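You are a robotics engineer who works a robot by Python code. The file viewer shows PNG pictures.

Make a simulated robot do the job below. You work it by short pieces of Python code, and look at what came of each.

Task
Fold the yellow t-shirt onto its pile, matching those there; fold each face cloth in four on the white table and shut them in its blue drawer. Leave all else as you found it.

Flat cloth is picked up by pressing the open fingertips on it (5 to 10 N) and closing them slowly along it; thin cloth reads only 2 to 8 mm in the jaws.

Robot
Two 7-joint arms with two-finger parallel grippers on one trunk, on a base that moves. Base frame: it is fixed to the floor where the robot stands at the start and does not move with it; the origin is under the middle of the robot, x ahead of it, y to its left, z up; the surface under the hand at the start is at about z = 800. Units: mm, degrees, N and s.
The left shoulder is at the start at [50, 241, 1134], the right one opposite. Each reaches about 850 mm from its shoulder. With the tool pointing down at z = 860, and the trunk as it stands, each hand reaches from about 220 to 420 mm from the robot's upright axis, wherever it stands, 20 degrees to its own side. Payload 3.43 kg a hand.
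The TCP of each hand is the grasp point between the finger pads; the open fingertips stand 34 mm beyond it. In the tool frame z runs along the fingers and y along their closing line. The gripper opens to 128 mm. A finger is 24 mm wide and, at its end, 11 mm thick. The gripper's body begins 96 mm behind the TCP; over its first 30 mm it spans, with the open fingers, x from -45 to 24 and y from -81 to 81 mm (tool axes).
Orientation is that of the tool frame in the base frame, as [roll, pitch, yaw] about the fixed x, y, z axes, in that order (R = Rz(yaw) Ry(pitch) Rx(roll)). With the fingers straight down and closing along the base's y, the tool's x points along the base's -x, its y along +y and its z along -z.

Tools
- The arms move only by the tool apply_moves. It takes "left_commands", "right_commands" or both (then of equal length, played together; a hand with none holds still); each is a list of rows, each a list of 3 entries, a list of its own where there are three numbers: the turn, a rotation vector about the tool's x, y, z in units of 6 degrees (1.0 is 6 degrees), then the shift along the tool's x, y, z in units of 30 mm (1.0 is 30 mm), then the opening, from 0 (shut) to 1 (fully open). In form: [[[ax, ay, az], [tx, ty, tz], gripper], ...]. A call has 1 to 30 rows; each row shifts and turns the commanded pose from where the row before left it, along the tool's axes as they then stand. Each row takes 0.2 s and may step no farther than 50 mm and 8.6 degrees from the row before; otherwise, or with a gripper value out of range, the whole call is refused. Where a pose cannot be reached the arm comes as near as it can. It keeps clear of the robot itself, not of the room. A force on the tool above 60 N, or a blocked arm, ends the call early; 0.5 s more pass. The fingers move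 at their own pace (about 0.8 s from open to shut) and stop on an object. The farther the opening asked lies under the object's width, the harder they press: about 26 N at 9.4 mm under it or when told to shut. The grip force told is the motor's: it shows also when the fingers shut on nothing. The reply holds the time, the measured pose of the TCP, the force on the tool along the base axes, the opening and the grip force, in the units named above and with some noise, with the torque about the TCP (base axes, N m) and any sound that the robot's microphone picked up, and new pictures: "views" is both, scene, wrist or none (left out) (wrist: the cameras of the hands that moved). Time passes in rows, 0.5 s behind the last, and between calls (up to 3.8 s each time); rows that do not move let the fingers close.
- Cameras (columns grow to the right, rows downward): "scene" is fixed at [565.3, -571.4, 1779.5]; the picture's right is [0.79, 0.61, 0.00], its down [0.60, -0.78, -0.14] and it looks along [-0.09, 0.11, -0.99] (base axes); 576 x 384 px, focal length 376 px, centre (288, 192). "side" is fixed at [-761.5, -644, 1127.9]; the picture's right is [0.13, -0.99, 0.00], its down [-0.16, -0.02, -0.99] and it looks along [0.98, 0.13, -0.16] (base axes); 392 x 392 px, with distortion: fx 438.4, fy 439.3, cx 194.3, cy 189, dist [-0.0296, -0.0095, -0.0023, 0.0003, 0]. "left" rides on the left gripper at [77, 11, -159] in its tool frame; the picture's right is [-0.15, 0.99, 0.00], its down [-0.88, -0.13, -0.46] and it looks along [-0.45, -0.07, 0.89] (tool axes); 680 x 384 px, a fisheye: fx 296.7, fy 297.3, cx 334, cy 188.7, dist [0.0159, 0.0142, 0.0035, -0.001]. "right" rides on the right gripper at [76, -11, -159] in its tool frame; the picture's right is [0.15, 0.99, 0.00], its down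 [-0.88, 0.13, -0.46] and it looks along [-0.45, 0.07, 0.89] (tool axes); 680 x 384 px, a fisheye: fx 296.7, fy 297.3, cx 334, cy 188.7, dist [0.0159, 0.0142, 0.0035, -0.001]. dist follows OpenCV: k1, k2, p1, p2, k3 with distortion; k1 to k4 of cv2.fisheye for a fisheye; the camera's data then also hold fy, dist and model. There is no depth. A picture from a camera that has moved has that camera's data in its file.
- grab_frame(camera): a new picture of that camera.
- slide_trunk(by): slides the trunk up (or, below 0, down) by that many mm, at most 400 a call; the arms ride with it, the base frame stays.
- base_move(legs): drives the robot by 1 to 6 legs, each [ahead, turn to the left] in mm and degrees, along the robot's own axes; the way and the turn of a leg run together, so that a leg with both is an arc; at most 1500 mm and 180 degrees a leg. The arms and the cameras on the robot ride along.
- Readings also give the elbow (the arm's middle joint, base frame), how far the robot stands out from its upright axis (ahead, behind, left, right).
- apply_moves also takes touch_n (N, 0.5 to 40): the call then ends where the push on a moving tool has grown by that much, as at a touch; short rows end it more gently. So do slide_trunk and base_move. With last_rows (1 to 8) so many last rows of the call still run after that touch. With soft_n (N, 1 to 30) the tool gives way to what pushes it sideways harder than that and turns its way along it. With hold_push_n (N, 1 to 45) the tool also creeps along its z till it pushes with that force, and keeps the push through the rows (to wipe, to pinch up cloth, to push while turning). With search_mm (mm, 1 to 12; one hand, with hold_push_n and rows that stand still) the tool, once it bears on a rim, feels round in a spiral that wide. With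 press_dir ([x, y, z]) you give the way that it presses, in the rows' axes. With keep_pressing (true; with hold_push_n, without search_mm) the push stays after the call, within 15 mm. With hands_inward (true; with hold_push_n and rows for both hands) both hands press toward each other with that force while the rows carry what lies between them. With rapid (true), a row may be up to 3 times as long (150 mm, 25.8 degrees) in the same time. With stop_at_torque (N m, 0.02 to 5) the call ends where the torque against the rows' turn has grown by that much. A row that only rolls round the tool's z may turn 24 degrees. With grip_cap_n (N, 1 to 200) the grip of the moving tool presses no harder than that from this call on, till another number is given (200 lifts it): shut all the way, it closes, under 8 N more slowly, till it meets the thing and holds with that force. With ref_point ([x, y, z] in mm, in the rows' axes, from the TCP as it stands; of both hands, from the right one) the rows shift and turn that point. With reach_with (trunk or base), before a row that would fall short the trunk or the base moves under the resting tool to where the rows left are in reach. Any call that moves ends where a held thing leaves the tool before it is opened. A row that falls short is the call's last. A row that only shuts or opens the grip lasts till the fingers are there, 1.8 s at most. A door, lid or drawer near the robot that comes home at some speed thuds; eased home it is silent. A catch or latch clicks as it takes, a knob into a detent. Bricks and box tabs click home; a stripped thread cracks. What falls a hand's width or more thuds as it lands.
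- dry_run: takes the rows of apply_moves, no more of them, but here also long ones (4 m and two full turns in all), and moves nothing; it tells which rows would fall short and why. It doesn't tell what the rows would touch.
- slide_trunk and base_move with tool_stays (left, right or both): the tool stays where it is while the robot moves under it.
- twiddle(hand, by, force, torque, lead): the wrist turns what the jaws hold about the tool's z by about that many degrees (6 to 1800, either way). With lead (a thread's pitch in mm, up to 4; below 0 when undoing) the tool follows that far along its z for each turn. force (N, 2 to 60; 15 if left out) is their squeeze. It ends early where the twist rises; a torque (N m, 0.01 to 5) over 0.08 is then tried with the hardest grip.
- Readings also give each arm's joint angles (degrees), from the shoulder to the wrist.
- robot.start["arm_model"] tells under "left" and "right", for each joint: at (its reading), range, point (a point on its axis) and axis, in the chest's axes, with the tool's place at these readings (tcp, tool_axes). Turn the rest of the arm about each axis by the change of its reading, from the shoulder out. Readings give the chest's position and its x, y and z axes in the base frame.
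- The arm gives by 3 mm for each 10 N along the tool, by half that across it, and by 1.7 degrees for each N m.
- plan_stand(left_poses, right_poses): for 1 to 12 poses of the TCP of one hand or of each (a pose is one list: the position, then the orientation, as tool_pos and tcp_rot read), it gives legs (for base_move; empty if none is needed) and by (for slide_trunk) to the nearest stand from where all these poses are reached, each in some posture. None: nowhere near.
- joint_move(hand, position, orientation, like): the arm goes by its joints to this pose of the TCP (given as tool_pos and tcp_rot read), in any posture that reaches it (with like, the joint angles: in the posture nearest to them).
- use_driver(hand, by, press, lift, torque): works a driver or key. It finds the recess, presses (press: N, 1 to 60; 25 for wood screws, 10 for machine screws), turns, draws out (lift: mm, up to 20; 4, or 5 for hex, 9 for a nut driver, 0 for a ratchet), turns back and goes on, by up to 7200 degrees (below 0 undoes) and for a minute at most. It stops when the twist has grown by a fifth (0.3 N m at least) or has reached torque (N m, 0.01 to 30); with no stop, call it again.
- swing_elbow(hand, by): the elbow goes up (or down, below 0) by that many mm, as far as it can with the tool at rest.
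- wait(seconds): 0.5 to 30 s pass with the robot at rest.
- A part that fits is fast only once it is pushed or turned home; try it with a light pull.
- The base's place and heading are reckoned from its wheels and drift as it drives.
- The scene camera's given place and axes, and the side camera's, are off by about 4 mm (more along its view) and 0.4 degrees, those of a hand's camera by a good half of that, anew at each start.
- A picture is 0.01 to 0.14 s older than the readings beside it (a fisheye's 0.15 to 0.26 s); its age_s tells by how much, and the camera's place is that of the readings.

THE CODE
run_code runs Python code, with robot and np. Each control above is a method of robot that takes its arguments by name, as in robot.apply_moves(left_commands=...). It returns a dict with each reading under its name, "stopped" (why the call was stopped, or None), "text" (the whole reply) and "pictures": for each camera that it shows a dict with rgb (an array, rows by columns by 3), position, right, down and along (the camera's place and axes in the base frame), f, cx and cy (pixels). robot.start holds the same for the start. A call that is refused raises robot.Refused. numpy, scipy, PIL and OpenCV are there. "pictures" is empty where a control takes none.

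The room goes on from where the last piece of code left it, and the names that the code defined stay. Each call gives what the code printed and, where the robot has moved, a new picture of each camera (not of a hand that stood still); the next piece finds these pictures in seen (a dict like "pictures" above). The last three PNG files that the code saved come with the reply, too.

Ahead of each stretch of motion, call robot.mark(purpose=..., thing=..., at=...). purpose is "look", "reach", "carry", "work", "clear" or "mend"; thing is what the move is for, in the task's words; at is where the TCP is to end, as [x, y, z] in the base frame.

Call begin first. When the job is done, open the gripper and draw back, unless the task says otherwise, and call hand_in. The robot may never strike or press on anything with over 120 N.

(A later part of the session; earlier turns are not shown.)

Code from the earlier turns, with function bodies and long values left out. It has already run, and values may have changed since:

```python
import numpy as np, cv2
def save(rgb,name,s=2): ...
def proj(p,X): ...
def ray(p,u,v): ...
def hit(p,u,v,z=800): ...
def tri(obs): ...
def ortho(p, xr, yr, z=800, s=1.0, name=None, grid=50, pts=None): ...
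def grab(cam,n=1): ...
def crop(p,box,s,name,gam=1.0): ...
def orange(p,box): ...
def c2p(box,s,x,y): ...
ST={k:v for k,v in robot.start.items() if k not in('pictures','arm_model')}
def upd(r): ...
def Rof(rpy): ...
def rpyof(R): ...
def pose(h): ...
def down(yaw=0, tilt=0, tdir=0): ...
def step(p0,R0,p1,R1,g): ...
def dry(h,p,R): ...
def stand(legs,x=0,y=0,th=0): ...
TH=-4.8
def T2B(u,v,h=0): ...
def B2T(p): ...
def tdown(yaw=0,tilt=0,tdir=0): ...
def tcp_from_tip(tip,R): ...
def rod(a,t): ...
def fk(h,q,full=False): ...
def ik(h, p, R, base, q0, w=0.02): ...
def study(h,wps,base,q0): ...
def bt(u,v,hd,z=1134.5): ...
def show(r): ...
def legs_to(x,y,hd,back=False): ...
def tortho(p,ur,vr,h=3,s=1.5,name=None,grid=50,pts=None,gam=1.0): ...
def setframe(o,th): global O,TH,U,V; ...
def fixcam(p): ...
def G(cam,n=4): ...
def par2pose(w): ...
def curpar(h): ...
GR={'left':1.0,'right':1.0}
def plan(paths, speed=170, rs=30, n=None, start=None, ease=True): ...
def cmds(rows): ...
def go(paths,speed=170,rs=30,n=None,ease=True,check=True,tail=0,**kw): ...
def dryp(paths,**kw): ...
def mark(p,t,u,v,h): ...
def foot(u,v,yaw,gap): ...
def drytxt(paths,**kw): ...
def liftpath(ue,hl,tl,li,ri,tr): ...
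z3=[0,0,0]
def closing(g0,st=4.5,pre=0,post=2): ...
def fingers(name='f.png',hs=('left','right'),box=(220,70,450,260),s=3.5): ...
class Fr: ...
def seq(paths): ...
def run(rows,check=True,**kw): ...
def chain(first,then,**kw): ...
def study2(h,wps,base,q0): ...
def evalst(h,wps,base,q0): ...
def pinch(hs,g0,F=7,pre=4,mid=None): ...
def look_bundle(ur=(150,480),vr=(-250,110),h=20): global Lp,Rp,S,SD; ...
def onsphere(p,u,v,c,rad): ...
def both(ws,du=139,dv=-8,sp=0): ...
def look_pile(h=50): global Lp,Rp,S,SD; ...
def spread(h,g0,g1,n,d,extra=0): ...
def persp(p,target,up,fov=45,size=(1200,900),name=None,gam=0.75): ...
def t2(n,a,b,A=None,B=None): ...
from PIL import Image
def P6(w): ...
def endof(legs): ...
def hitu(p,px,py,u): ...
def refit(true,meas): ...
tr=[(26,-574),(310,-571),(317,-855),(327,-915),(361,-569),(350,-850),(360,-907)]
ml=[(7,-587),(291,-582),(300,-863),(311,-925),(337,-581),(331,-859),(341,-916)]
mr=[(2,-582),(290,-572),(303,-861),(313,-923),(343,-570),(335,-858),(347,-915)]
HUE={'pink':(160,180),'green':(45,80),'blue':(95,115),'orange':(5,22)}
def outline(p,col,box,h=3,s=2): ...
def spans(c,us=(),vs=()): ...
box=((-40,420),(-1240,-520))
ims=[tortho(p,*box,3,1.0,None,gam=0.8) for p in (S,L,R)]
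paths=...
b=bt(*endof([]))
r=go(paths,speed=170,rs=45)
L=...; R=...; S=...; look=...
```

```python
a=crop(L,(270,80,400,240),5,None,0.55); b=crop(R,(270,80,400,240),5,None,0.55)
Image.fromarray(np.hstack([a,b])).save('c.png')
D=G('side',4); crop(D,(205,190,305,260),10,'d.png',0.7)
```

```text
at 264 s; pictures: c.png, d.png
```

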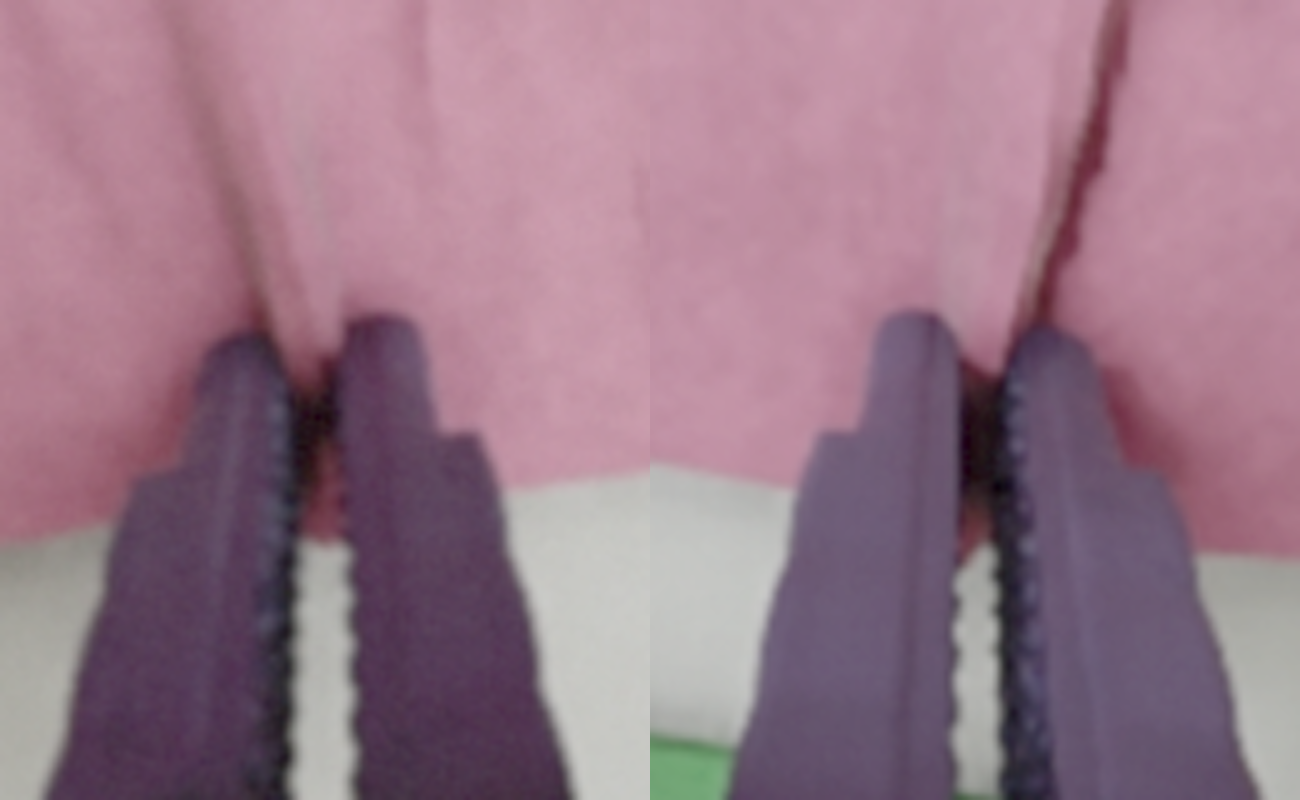

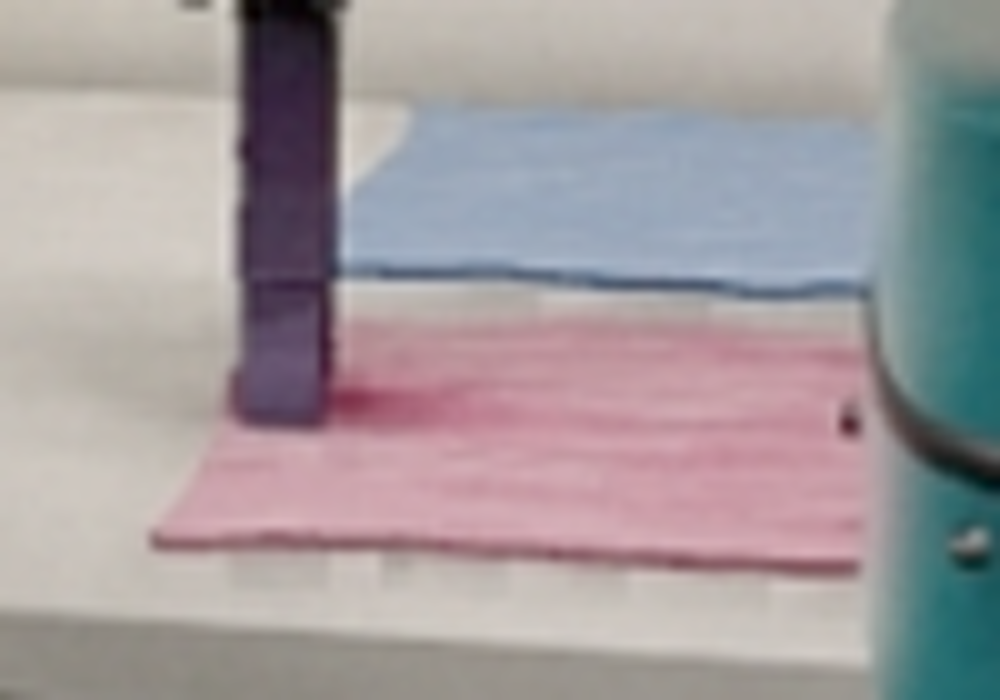

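```python
mark('work','pink face cloth',172,-596,145)
def two(ws,vl,vr,dl=0,dr=0): return {'left':[(u+dl,vl,h,90,l,0,g) for u,h,l,g in ws],'right':[(u+dr,vr,h,-90,l,0,g) for u,h,l,g in ws]}
first={h:[tuple(curpar(h))+(0,)]*2 for h in('left','right')}
for h in first: first[h]=[(w[0],w[1],w[2],{'left':90,'right':-90}[h],0,0,0) for w in first[h]]
rows=chain(first,two([(174,40,0,0),(172,148,8,0)],-596,-840),speed=130)
r=run(rows)
L=G('left',3); R=G('right',3); S=G('scene',3); D=G('side',3)
crop(D,(195,130,315,270),7,'d.png',0.7); crop(S,(110,170,330,384),5,'s.png',0.8)
```

```text
rows 10
left tip(u,v,h) [ 171.8 -596.3  146.6] rot [-172.2, 0.1, -94.0] F [0.4, 0.5, -0.3] w 4.5 g 26.0 q [ 117.   52. -112.   99.  -79.   82.  -48.]
right tip(u,v,h) [ 171.9 -840.5  146.8] rot [172.3, 0.0, 86.1] F [-1.8, -1.2, -3.5] w 5.7 g 4.4 q [ 99.   4. -88.  77. -89.  93. -15.]
t 266.9 stopped None base [-85.8, -882.2, -2.2] chest [-86.0, -882.6, 1135.3]
  | left joints allow a turn about the tool's z of: [120.0, -220.0] | right joints allow a turn about the tool's z of: [180.0, -150.0] | stops so far: 1
at 268 s; pictures: scene, right, left, side, d.png, s.png
```

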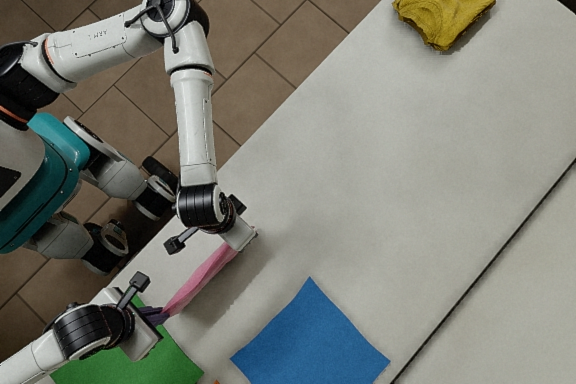

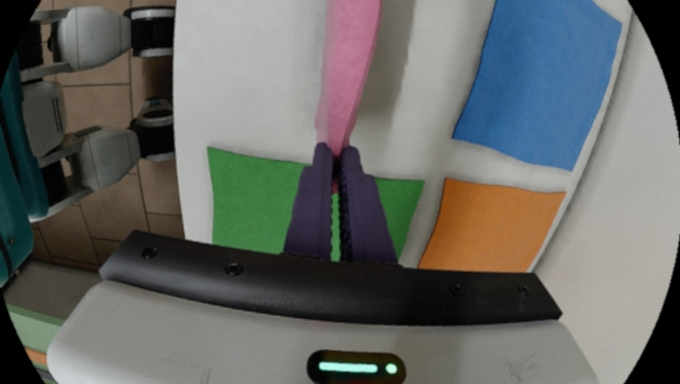

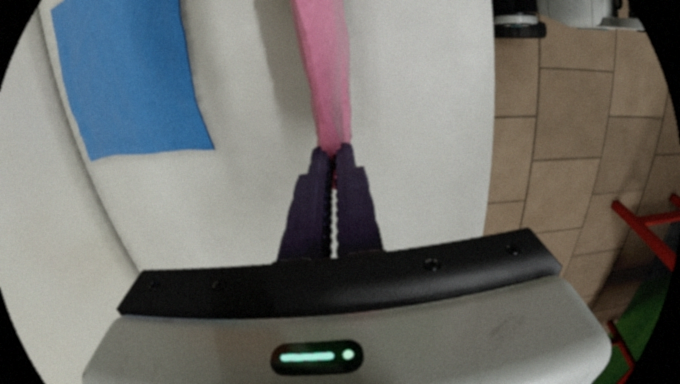

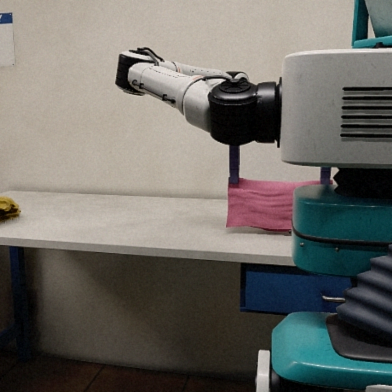

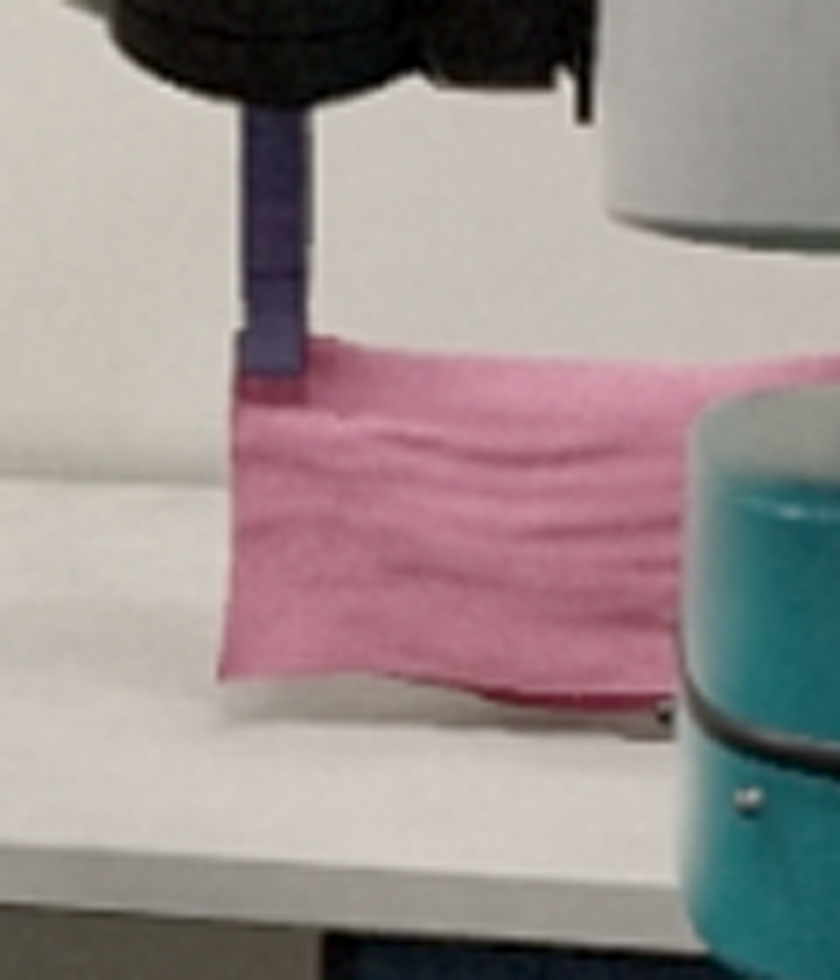

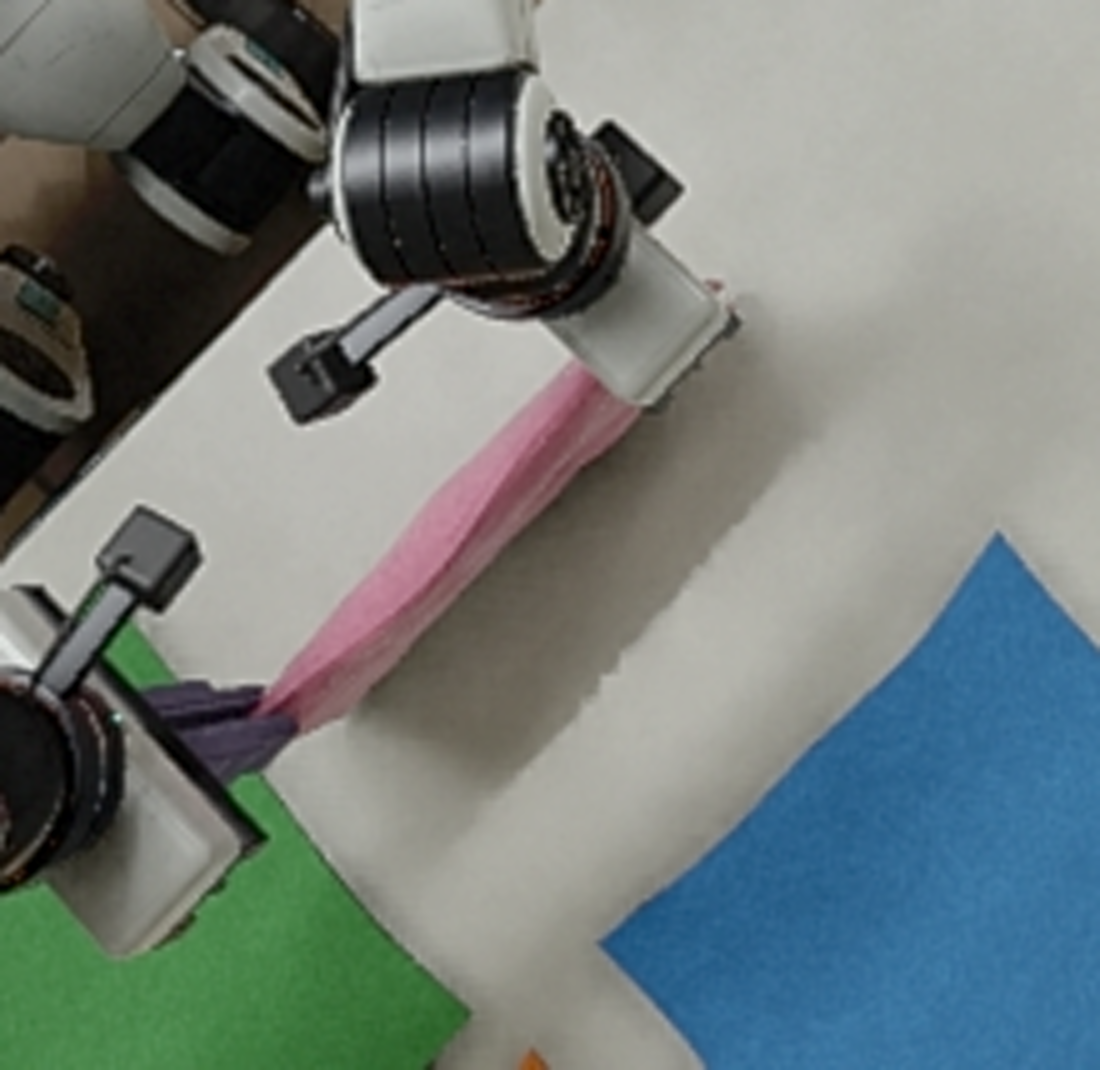

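```python
mark('work','pink face cloth',34,-596,11)
r=go(two([(160,128,10,0),(128,106,13,0),(85,66,15,0),(50,28,16,0),(34,11,16,0)],-596,-840),speed=130)
if r is not None and not r['stopped']:
    L=G('left',2); R=G('right',2); S=G('scene',2); D=G('side',2)
    look(box=((-60,300),(-960,-500)),h=6,s=1.5); crop(D,(195,170,315,270),7,'d.png',0.7)
```

```text
rows 10
left tip(u,v,h) [  34.6 -596.1   11.5] rot [-163.7, -0.1, -94.1] F [-0.7, -0.1, -0.4] w 4.5 g 26.0 q [ 108.   75. -125.  139. -116.   68.  -23.]
right tip(u,v,h) [  34.7 -839.    10.3] rot [164.0, 0.0, 85.6] F [0.6, -1.5, -0.4] w 5.7 g 4.2 q [  89.    4. -101.  112. -110.   86.   23.]
t 270.8 stopped None base [-85.9, -882.2, -2.2] chest [-86.2, -882.6, 1133.7]
  | left joints allow a turn about the tool's z of: [150.0, -200.0] | right joints allow a turn about the tool's z of: [170.0, -200.0] | stops so far: 1
at 271 s; pictures: scene, right, left, side, o.png, d.png
```

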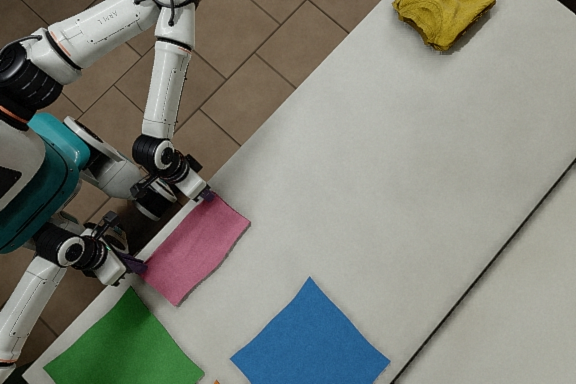

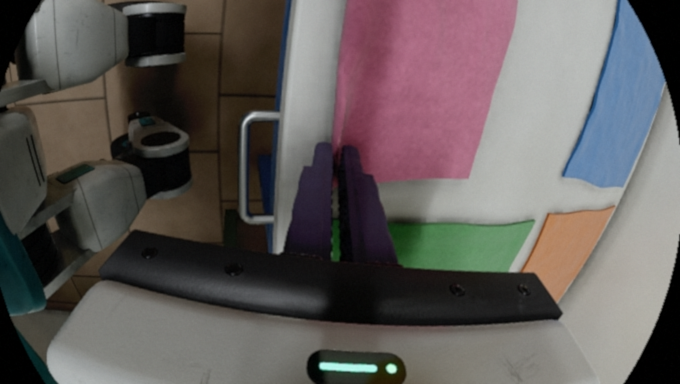

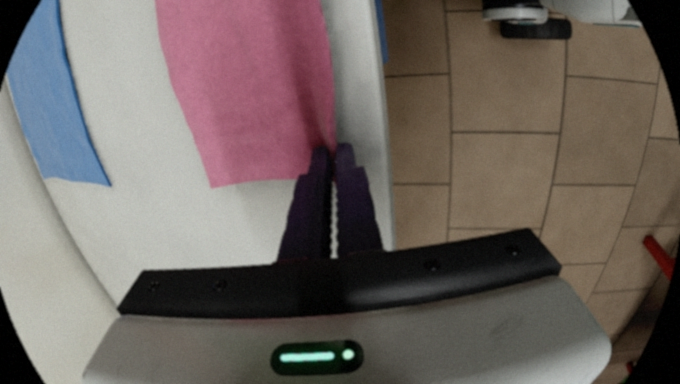

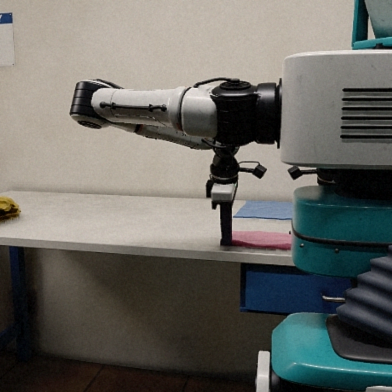

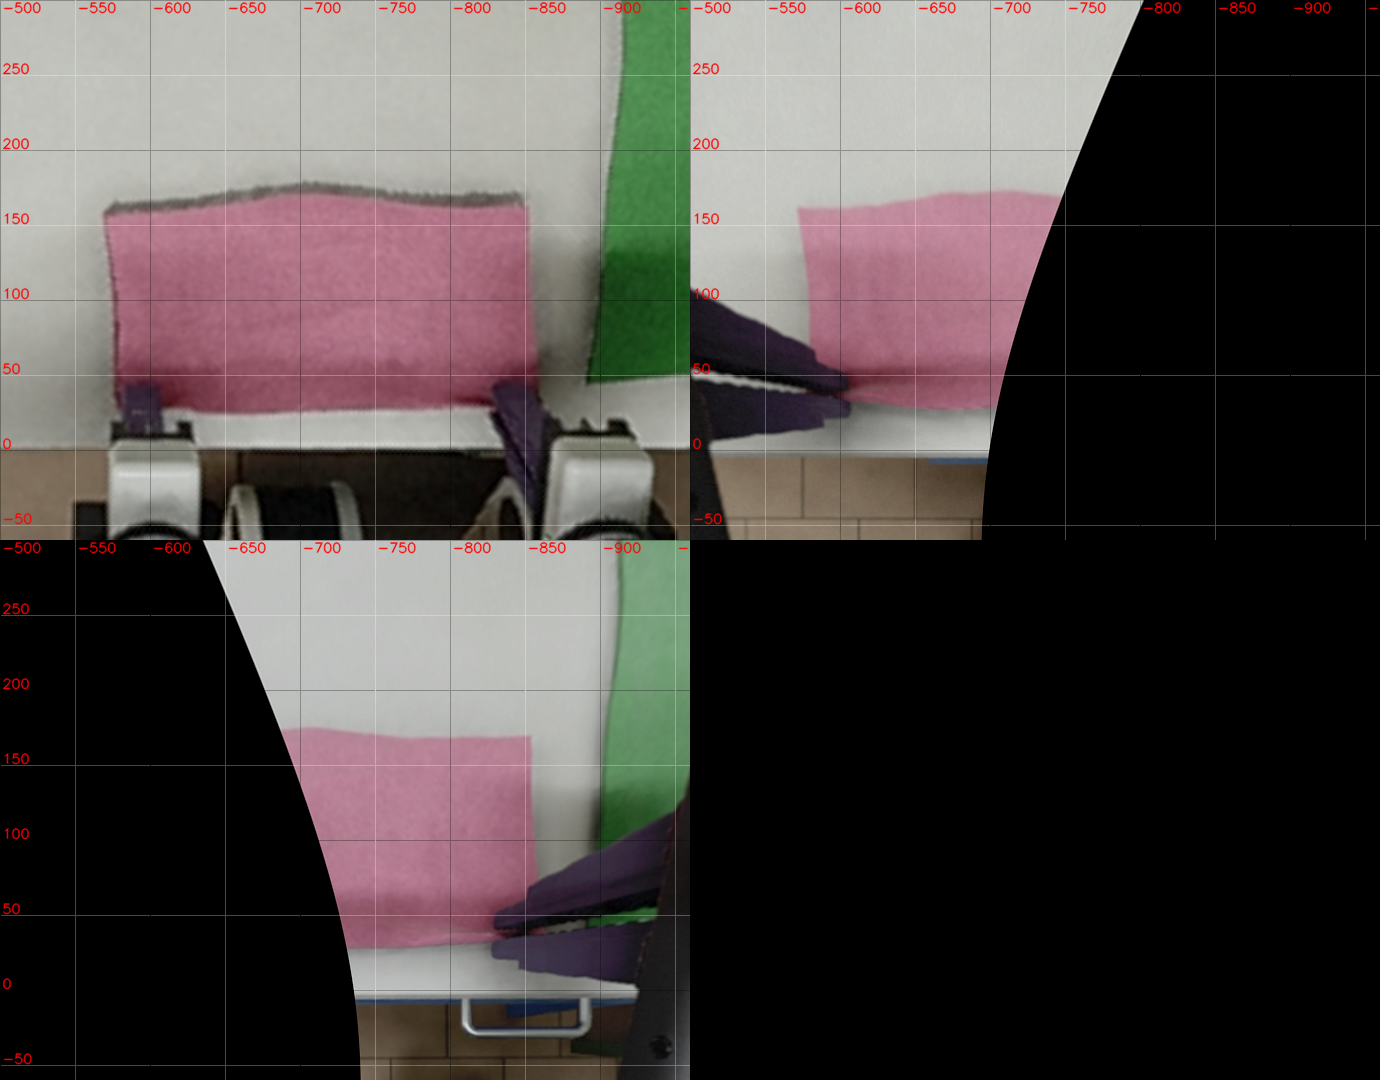

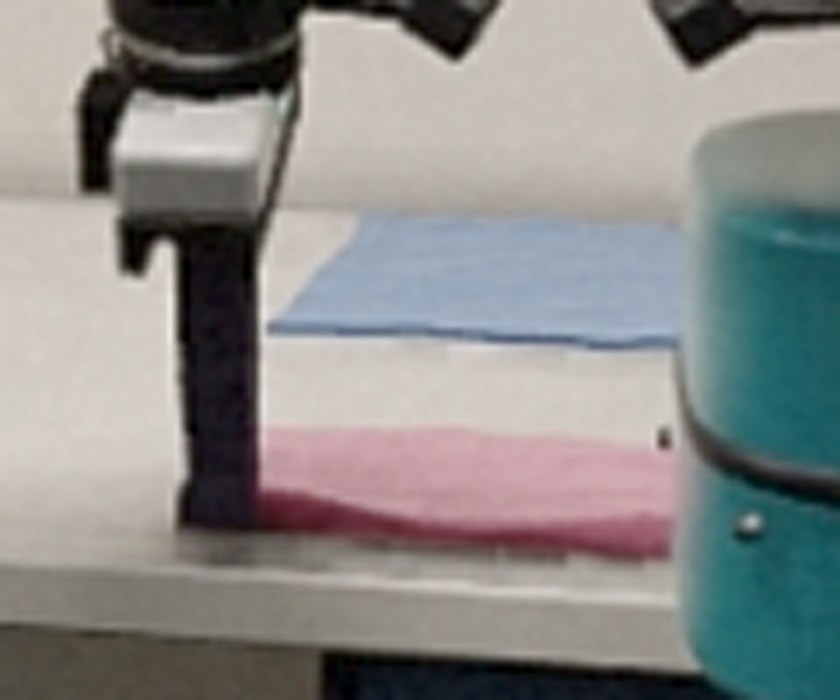

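```python
mark('clear','pink face cloth',30,-596,45)
first=two([(34,12,16,28),(34,12,16,28),(31,15,15,28)],-596,-840)
then={'left':[(28,-598,45,90,10,0,36),(110,-760,85,88,4,0,46),(188,-927,55,86,0,0,46)],
      'right':[(28,-842,45,-90,10,0,36),(100,-1006,85,-92,4,0,46),(170.5,-1175,55,-94,0,0,46)]}
r=run(chain(first,then,speed=200))
L=G('left',3); R=G('right',3); S=G('scene',3); D=G('side',3)
look(); crop(D,(195,190,315,270),8,'d.png',0.7)
box=((0,480),(-1240,-520))
for nm,p in (('S',S),('L',L),('R',R)):
    print(nm,'green',spans(outline(p,'green',box),(160,185,210),(-927,-945,-1040,-1160,-1172)))
```

```text
rows 16
left tip(u,v,h) [ 187.5 -926.6   52.8] rot [179.7, 0.3, -97.9] F [-0.9, 1.6, 0.0] w 45.6 g 0.0 q [  97.   -4. -104.   61.  -77.   81.  -33.]
right tip(u,v,h) [  172.1 -1175.5    55.3] rot [179.8, -0.2, 82.5] F [-0.2, 0.8, -1.3] w 45.6 g 0.1 q [ 90.  55. -92.  96. -90.  88. -44.]
t 274.6 stopped None base [-85.9, -882.2, -2.2] chest [-86.2, -882.5, 1135.9]
  | left joints allow a turn about the tool's z of: [140.0, -210.0] | right joints allow a turn about the tool's z of: [210.0, -120.0] | stops so far: 1
S green u160: v -904..-960 | u185: v -906..-963 | u210: v -910..-937 | v-927: u 80..330 (mid 204) | v-945: u 90..329 (mid 210) | v-1040: - | v-1160: - | v-1172: -
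L green u160: v -907..-1039 | u185: v -907..-1045 | u210: v -910..-1052 | v-927: u 48..329 (mid 188) | v-945: u 50..328 (mid 189) | v-1040: u 162..329 (mid 246) | v-1160: - | v-1172: -
R green u160: v -1060..-1190 | u185: v -1057..-1193 | u210: v -1053..-1183 | v-927: - | v-945: - | v-1040: u 270..332 (mid 301) | v-1160: u 26..315 (mid 170) | v-1172: u 24..314 (mid 170)
at 275 s; pictures: scene, right, left, side, o.png, d.png
```

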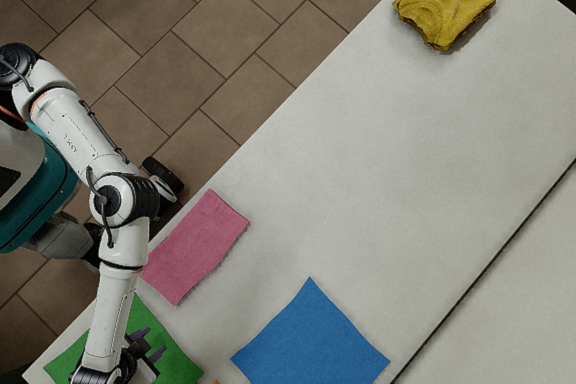

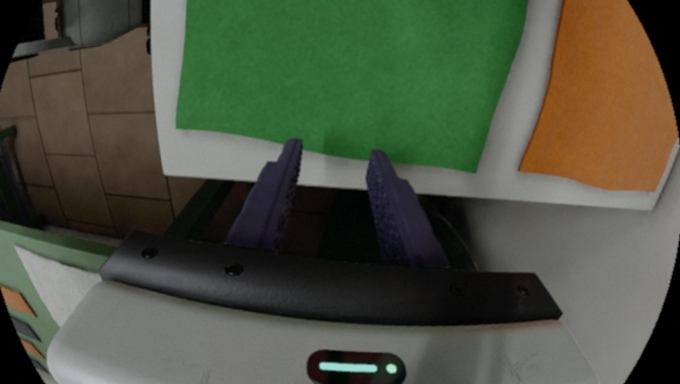

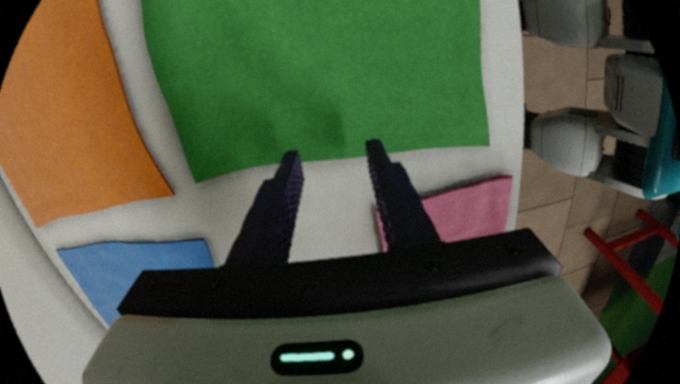

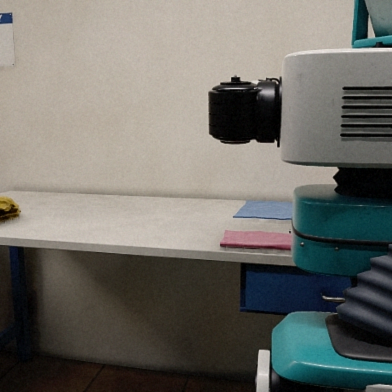

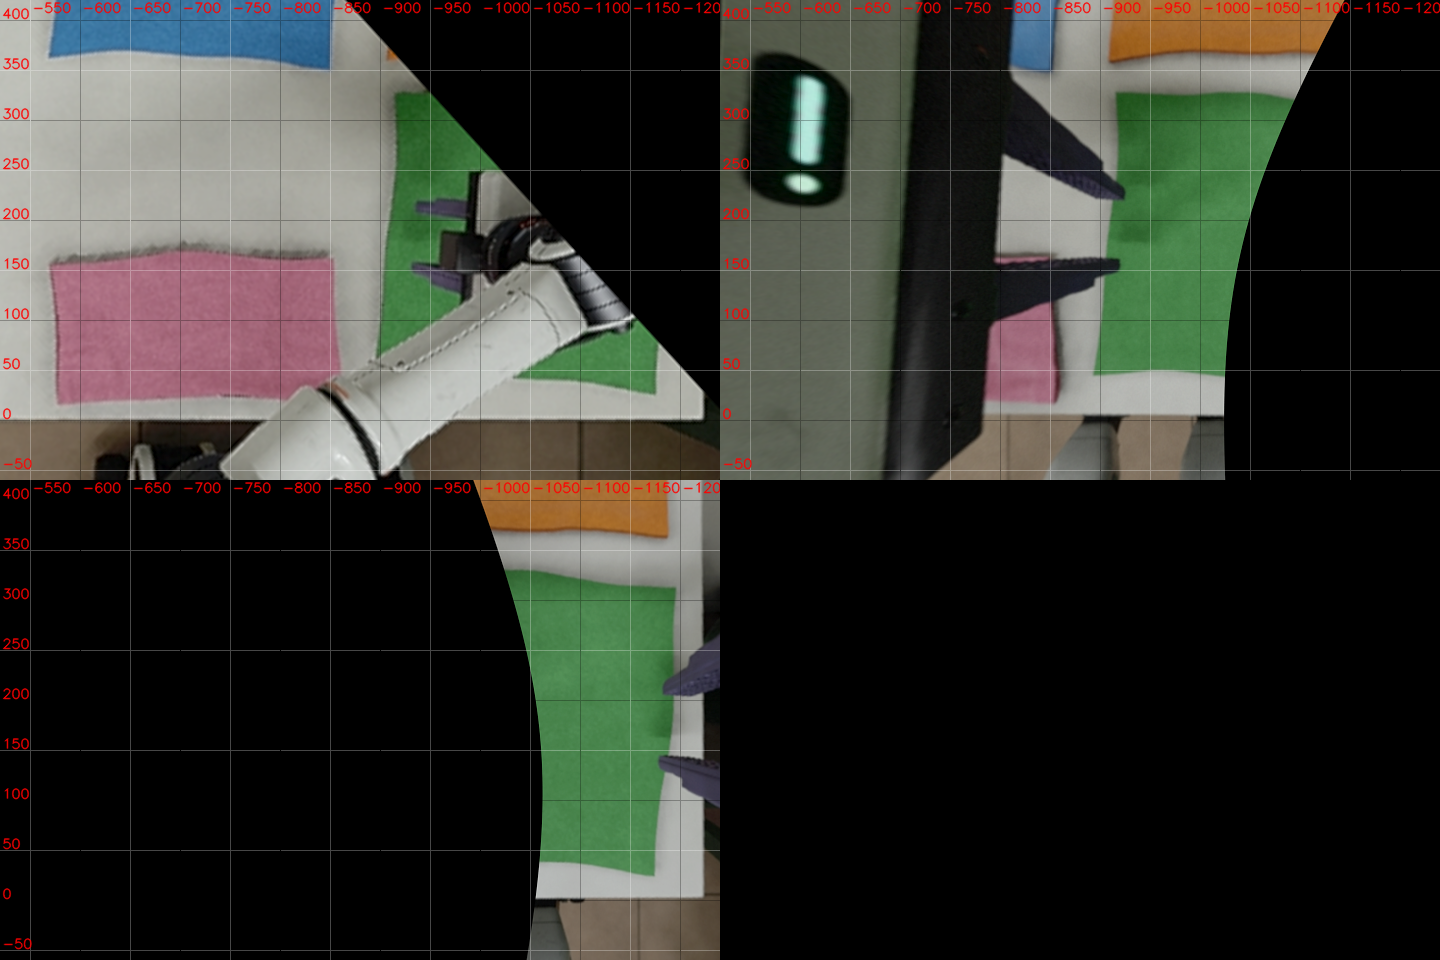

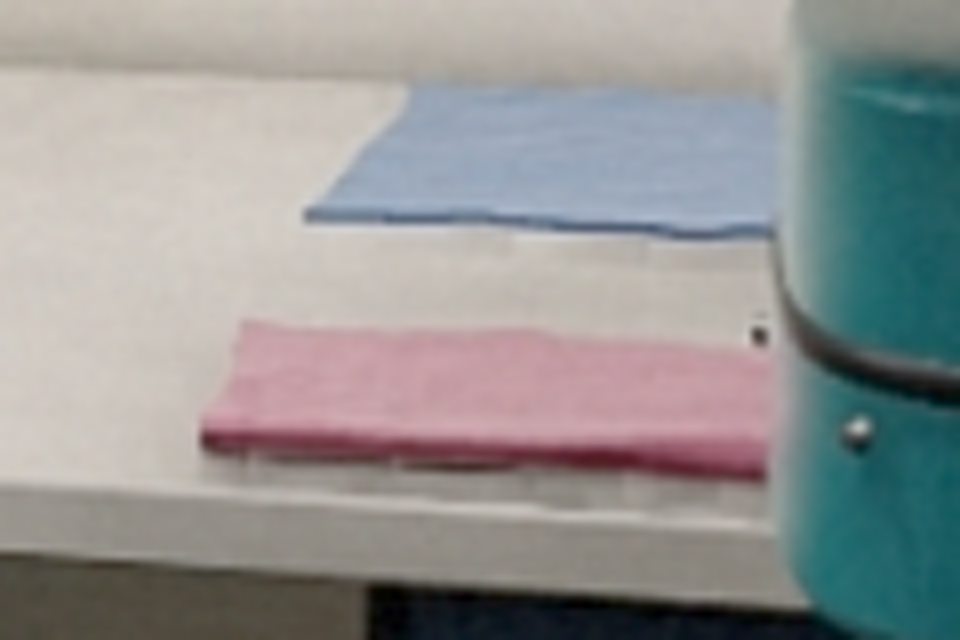

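```python
mark('reach','green face cloth',188.5,-927,3)
r=go({'left':[(188.5,-927,7.5,86,0,0,46)],'right':[(170,-1171,7.5,-94,0,0,46)]},speed=120)
assert r is not None and not r['stopped']
r=pinch(['left','right'],46,F=7,pre=3,mid=[27,10])
L=G('left',2); R=G('right',2); S=G('scene',2)
look(box=((-20,360),(-1240,-850)),s=1.4,cams=(L,R))
```

```text
rows 5
left tip(u,v,h) [ 189.3 -927.3    8. ] rot [-179.9, -0.1, -98.4] F [-0.7, 0.7, 0.0] w 45.6 g 0.1 q [  92.   -4. -106.   60.  -80.   77.  -34.]
right tip(u,v,h) [  170.1 -1170.8     7.8] rot [-179.9, 0.1, 81.7] F [-1.4, -0.3, 0.6] w 45.6 g 0.0 q [ 85.  53. -94.  95. -94.  83. -42.]
t 276.0 stopped None base [-85.9, -882.2, -2.2] chest [-86.2, -882.6, 1135.9]
  | left joints allow a turn about the tool's z of: [130.0, -210.0] | right joints allow a turn about the tool's z of: [210.0, -130.0] | stops so far: 1
pinch s 2.1999999999999886
left tip(u,v,h) [ 188.8 -927.7    3.9] rot [-179.7, -0.2, -98.4] F [-0.2, 1.0, 6.0] w 11.4 g 2.3 q [  92.   -4. -106.   60.  -80.   76.  -34.]
right tip(u,v,h) [  169.7 -1170.      3.8] rot [-180.0, -0.1, 81.7] F [-3.7, 0.0, 7.0] w 8.1 g 3.3 q [ 84.  53. -94.  95. -94.  82. -42.]
t 278.2 stopped None base [-85.9, -882.2, -2.2] chest [-87.1, -882.2, 1135.9]
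  | left joints allow a turn about the tool's z of: [130.0, -210.0] | right joints allow a turn about the tool's z of: [210.0, -130.0] | stops so far: 1
at 278 s; pictures: scene, right, left, side, o.png
```

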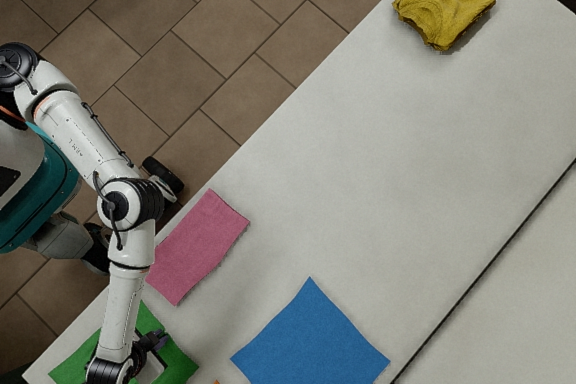

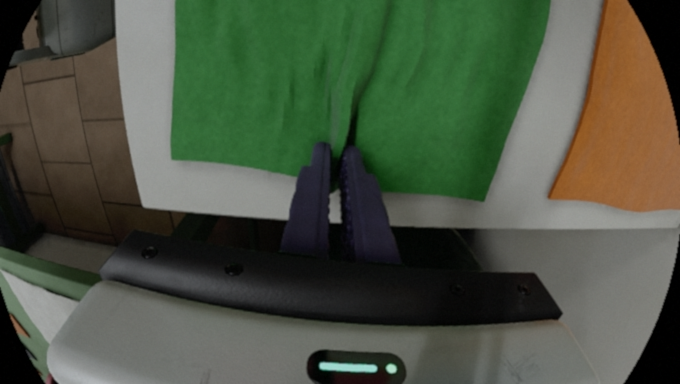

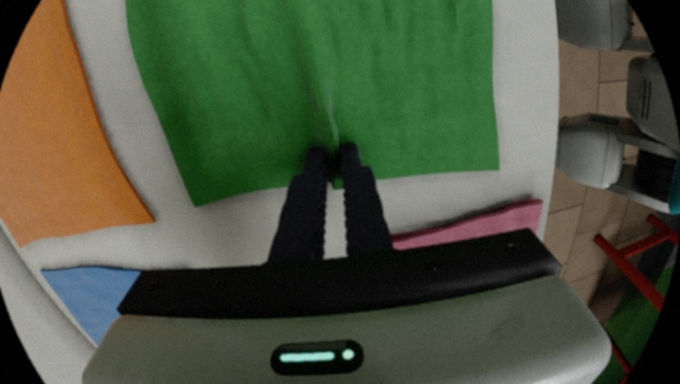

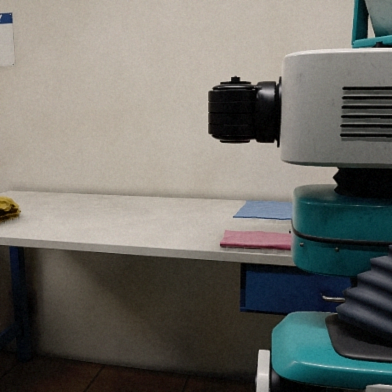

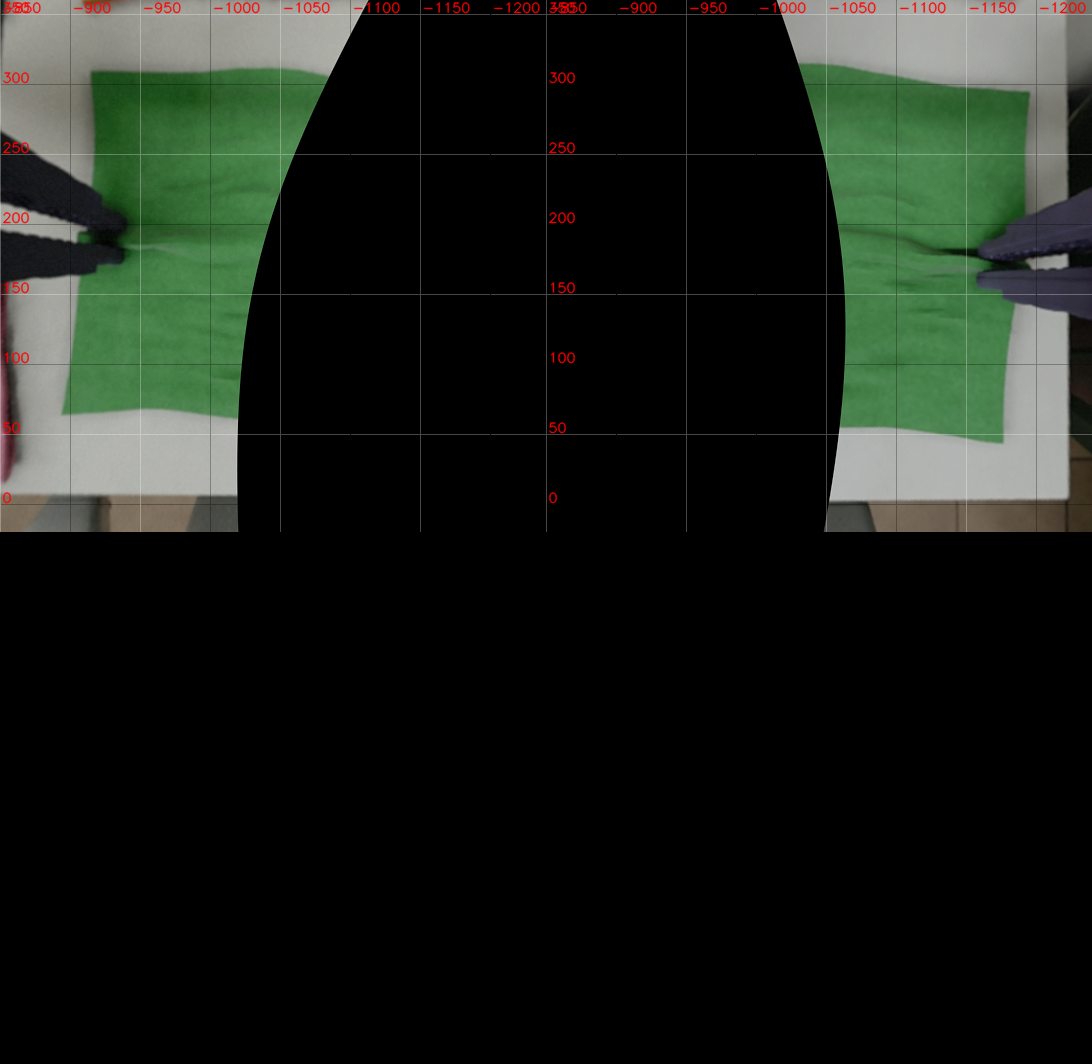

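```python
def hold_rows(hs,n=2,g=0.): return {h:[[z3,z3,float(g)] for _ in range(n)] for h in hs}
def cat(*rs): return {h:sum([r[h] for r in rs],[]) for h in rs[0]}
mark('work','green face cloth',34,-924,11)
GR['left']=GR['right']=0
vl,vr=-924,-1167.5
arc=two([(180,148,6,0),(160,131,10,0),(128,108,13,0),(85,68,15,0),(50,30,16,0),(34,13,16,0)],vl,vr)
arc['left'].insert(0,(188,-926,70,88,1,0,0)); arc['right'].insert(0,(177,-1169,70,-92,1,0,0))
rows,_=plan(arc,speed=135)
r=run(cat(hold_rows(['left','right']),rows))
L=G('left',2); R=G('right',2); S=G('scene',2)
look(box=((-40,300),(-1240,-850)),h=6,s=1.4)
```

```text
rows 17
left tip(u,v,h) [  33.9 -924.3   11. ] rot [-164.1, -0.1, -93.9] F [-1.4, -0.5, 1.0] w 4.5 g 25.4 q [ 104.   -0. -113.  113. -102.   70.   24.]
right tip(u,v,h) [   34.1 -1167.2    10.7] rot [164.2, 0.2, 85.7] F [0.8, -1.7, 1.5] w 4.5 g 23.1 q [  78.   79.  -95.  142. -119.   76.  -21.]
t 286.9 stopped None base [-85.8, -882.2, -2.2] chest [-86.2, -882.5, 1135.5]
  | left joints allow a turn about the tool's z of: [190.0, -170.0] | right joints allow a turn about the tool's z of: [190.0, -150.0] | stops so far: 1
at 287 s; pictures: scene, right, left, side, o.png
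```

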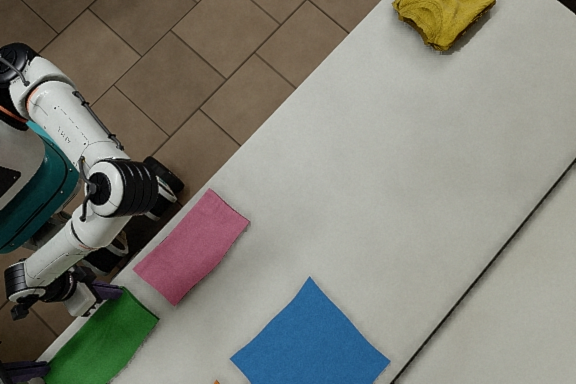

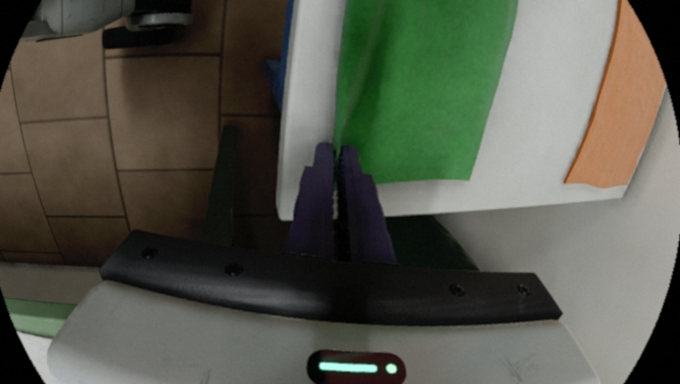

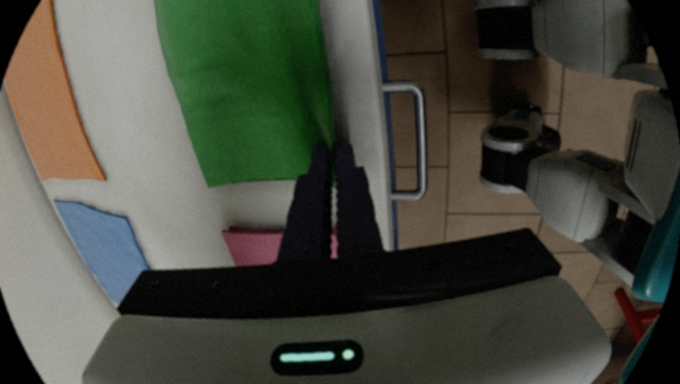

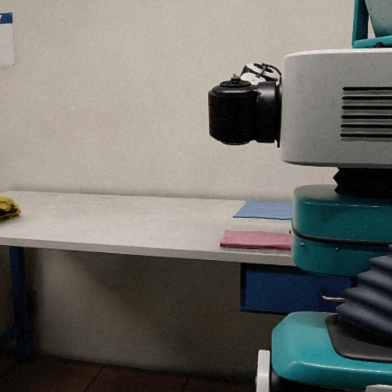

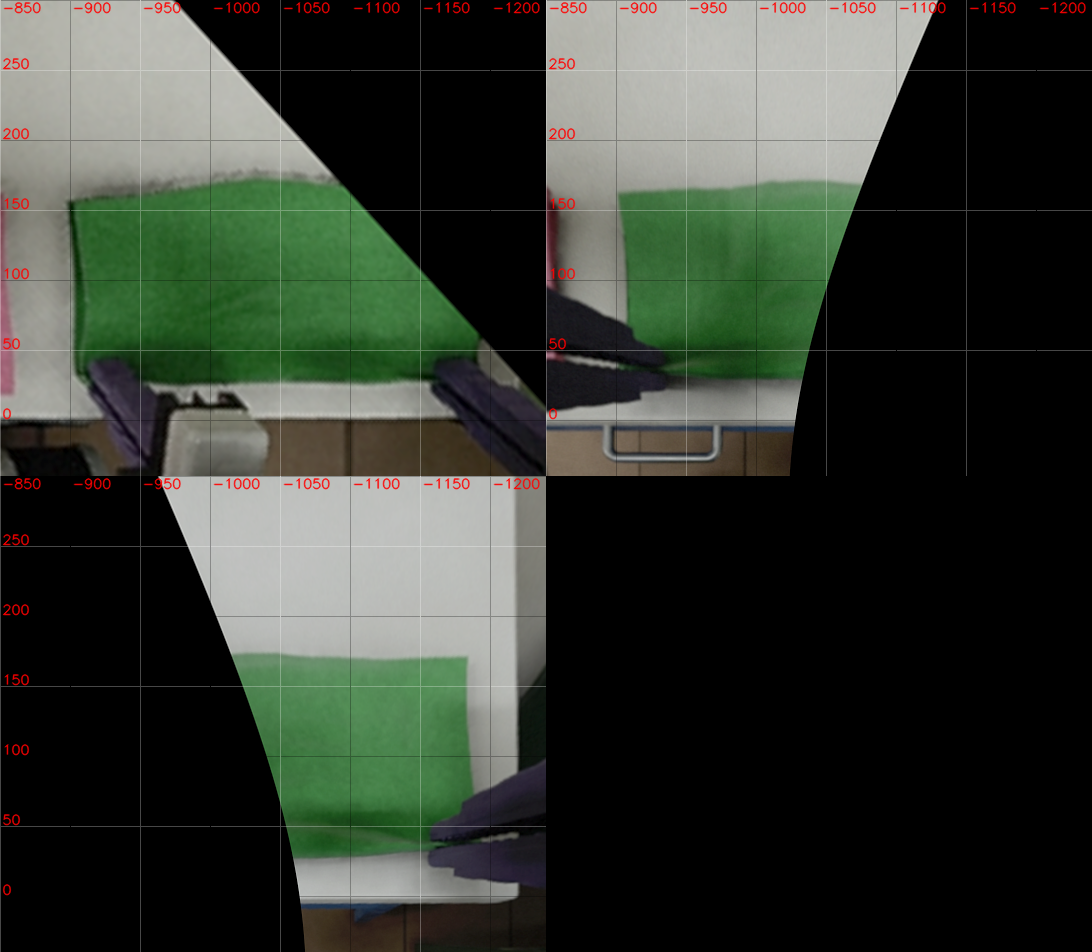

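```python
HL=L
mark('clear','green face cloth',30,-924,45)
first=two([(34,12,16,28),(34,12,16,28),(31,15,15,28)],vl,vr)
then={'left':[(28,vl,45,90,10,0,36),(140,-830,85,90,3,0,46),(298,-716,60,90,0,0,46)],
      'right':[(28,vr,45,-90,10,0,36),(140,-1120,85,-90,3,0,46),(302,-1054,60,-90,0,0,46)]}
r=run(chain(first,then,speed=200))
assert r is not None and not r['stopped']
mark('reach','blue and orange face cloths',408,-712,60)
r=upd(robot.base_move(legs=[[110,0]])); show(r); print(endof([]))
L=G('left',3); R=G('right',3); S=G('scene',3)
look(box=((0,700),(-1240,-520)),s=0.95)
```

```text
rows 15
left tip(u,v,h) [ 297.9 -716.2   59.5] rot [179.7, 0.1, -94.1] F [-1.1, -0.1, -0.4] w 46.5 g 0.0 q [  94.   12. -104.   42.  -77.   85.  -62.]
right tip(u,v,h) [  300.9 -1054.     60.1] rot [180.0, 0.1, 86.3] F [-1.4, 0.5, 0.0] w 46.5 g 0.1 q [ 89.  18. -90.  49. -91.  90. -58.]
t 290.4 stopped None base [-85.9, -882.2, -2.2] chest [-86.3, -882.7, 1135.6]
  | left joints allow a turn about the tool's z of: [110.0, -240.0] | right joints allow a turn about the tool's z of: [230.0, -110.0] | stops so far: 1
left tip(u,v,h) [ 413.9 -710.1   57.1] rot [179.6, 0.2, -93.9] F [0.0, 0.6, -0.5] w 46.5 g 0.2 q [  94.   12. -104.   42.  -77.   85.  -62.]
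right tip(u,v,h) [  417.6 -1048.8    58. ] rot [-179.9, 0.2, 86.4] F [-0.6, -0.5, -1.0] w 46.5 g 0.1 q [ 89.  18. -90.  49. -91.  90. -58.]
t 291.4 stopped None base [28.6, -888.0, -2.0] chest [31.0, -886.7, 1135.5]
  | stops so far: 1
[-208.  -888.8    2.1]
at 291 s; pictures: scene, right, left, side, o.png
```

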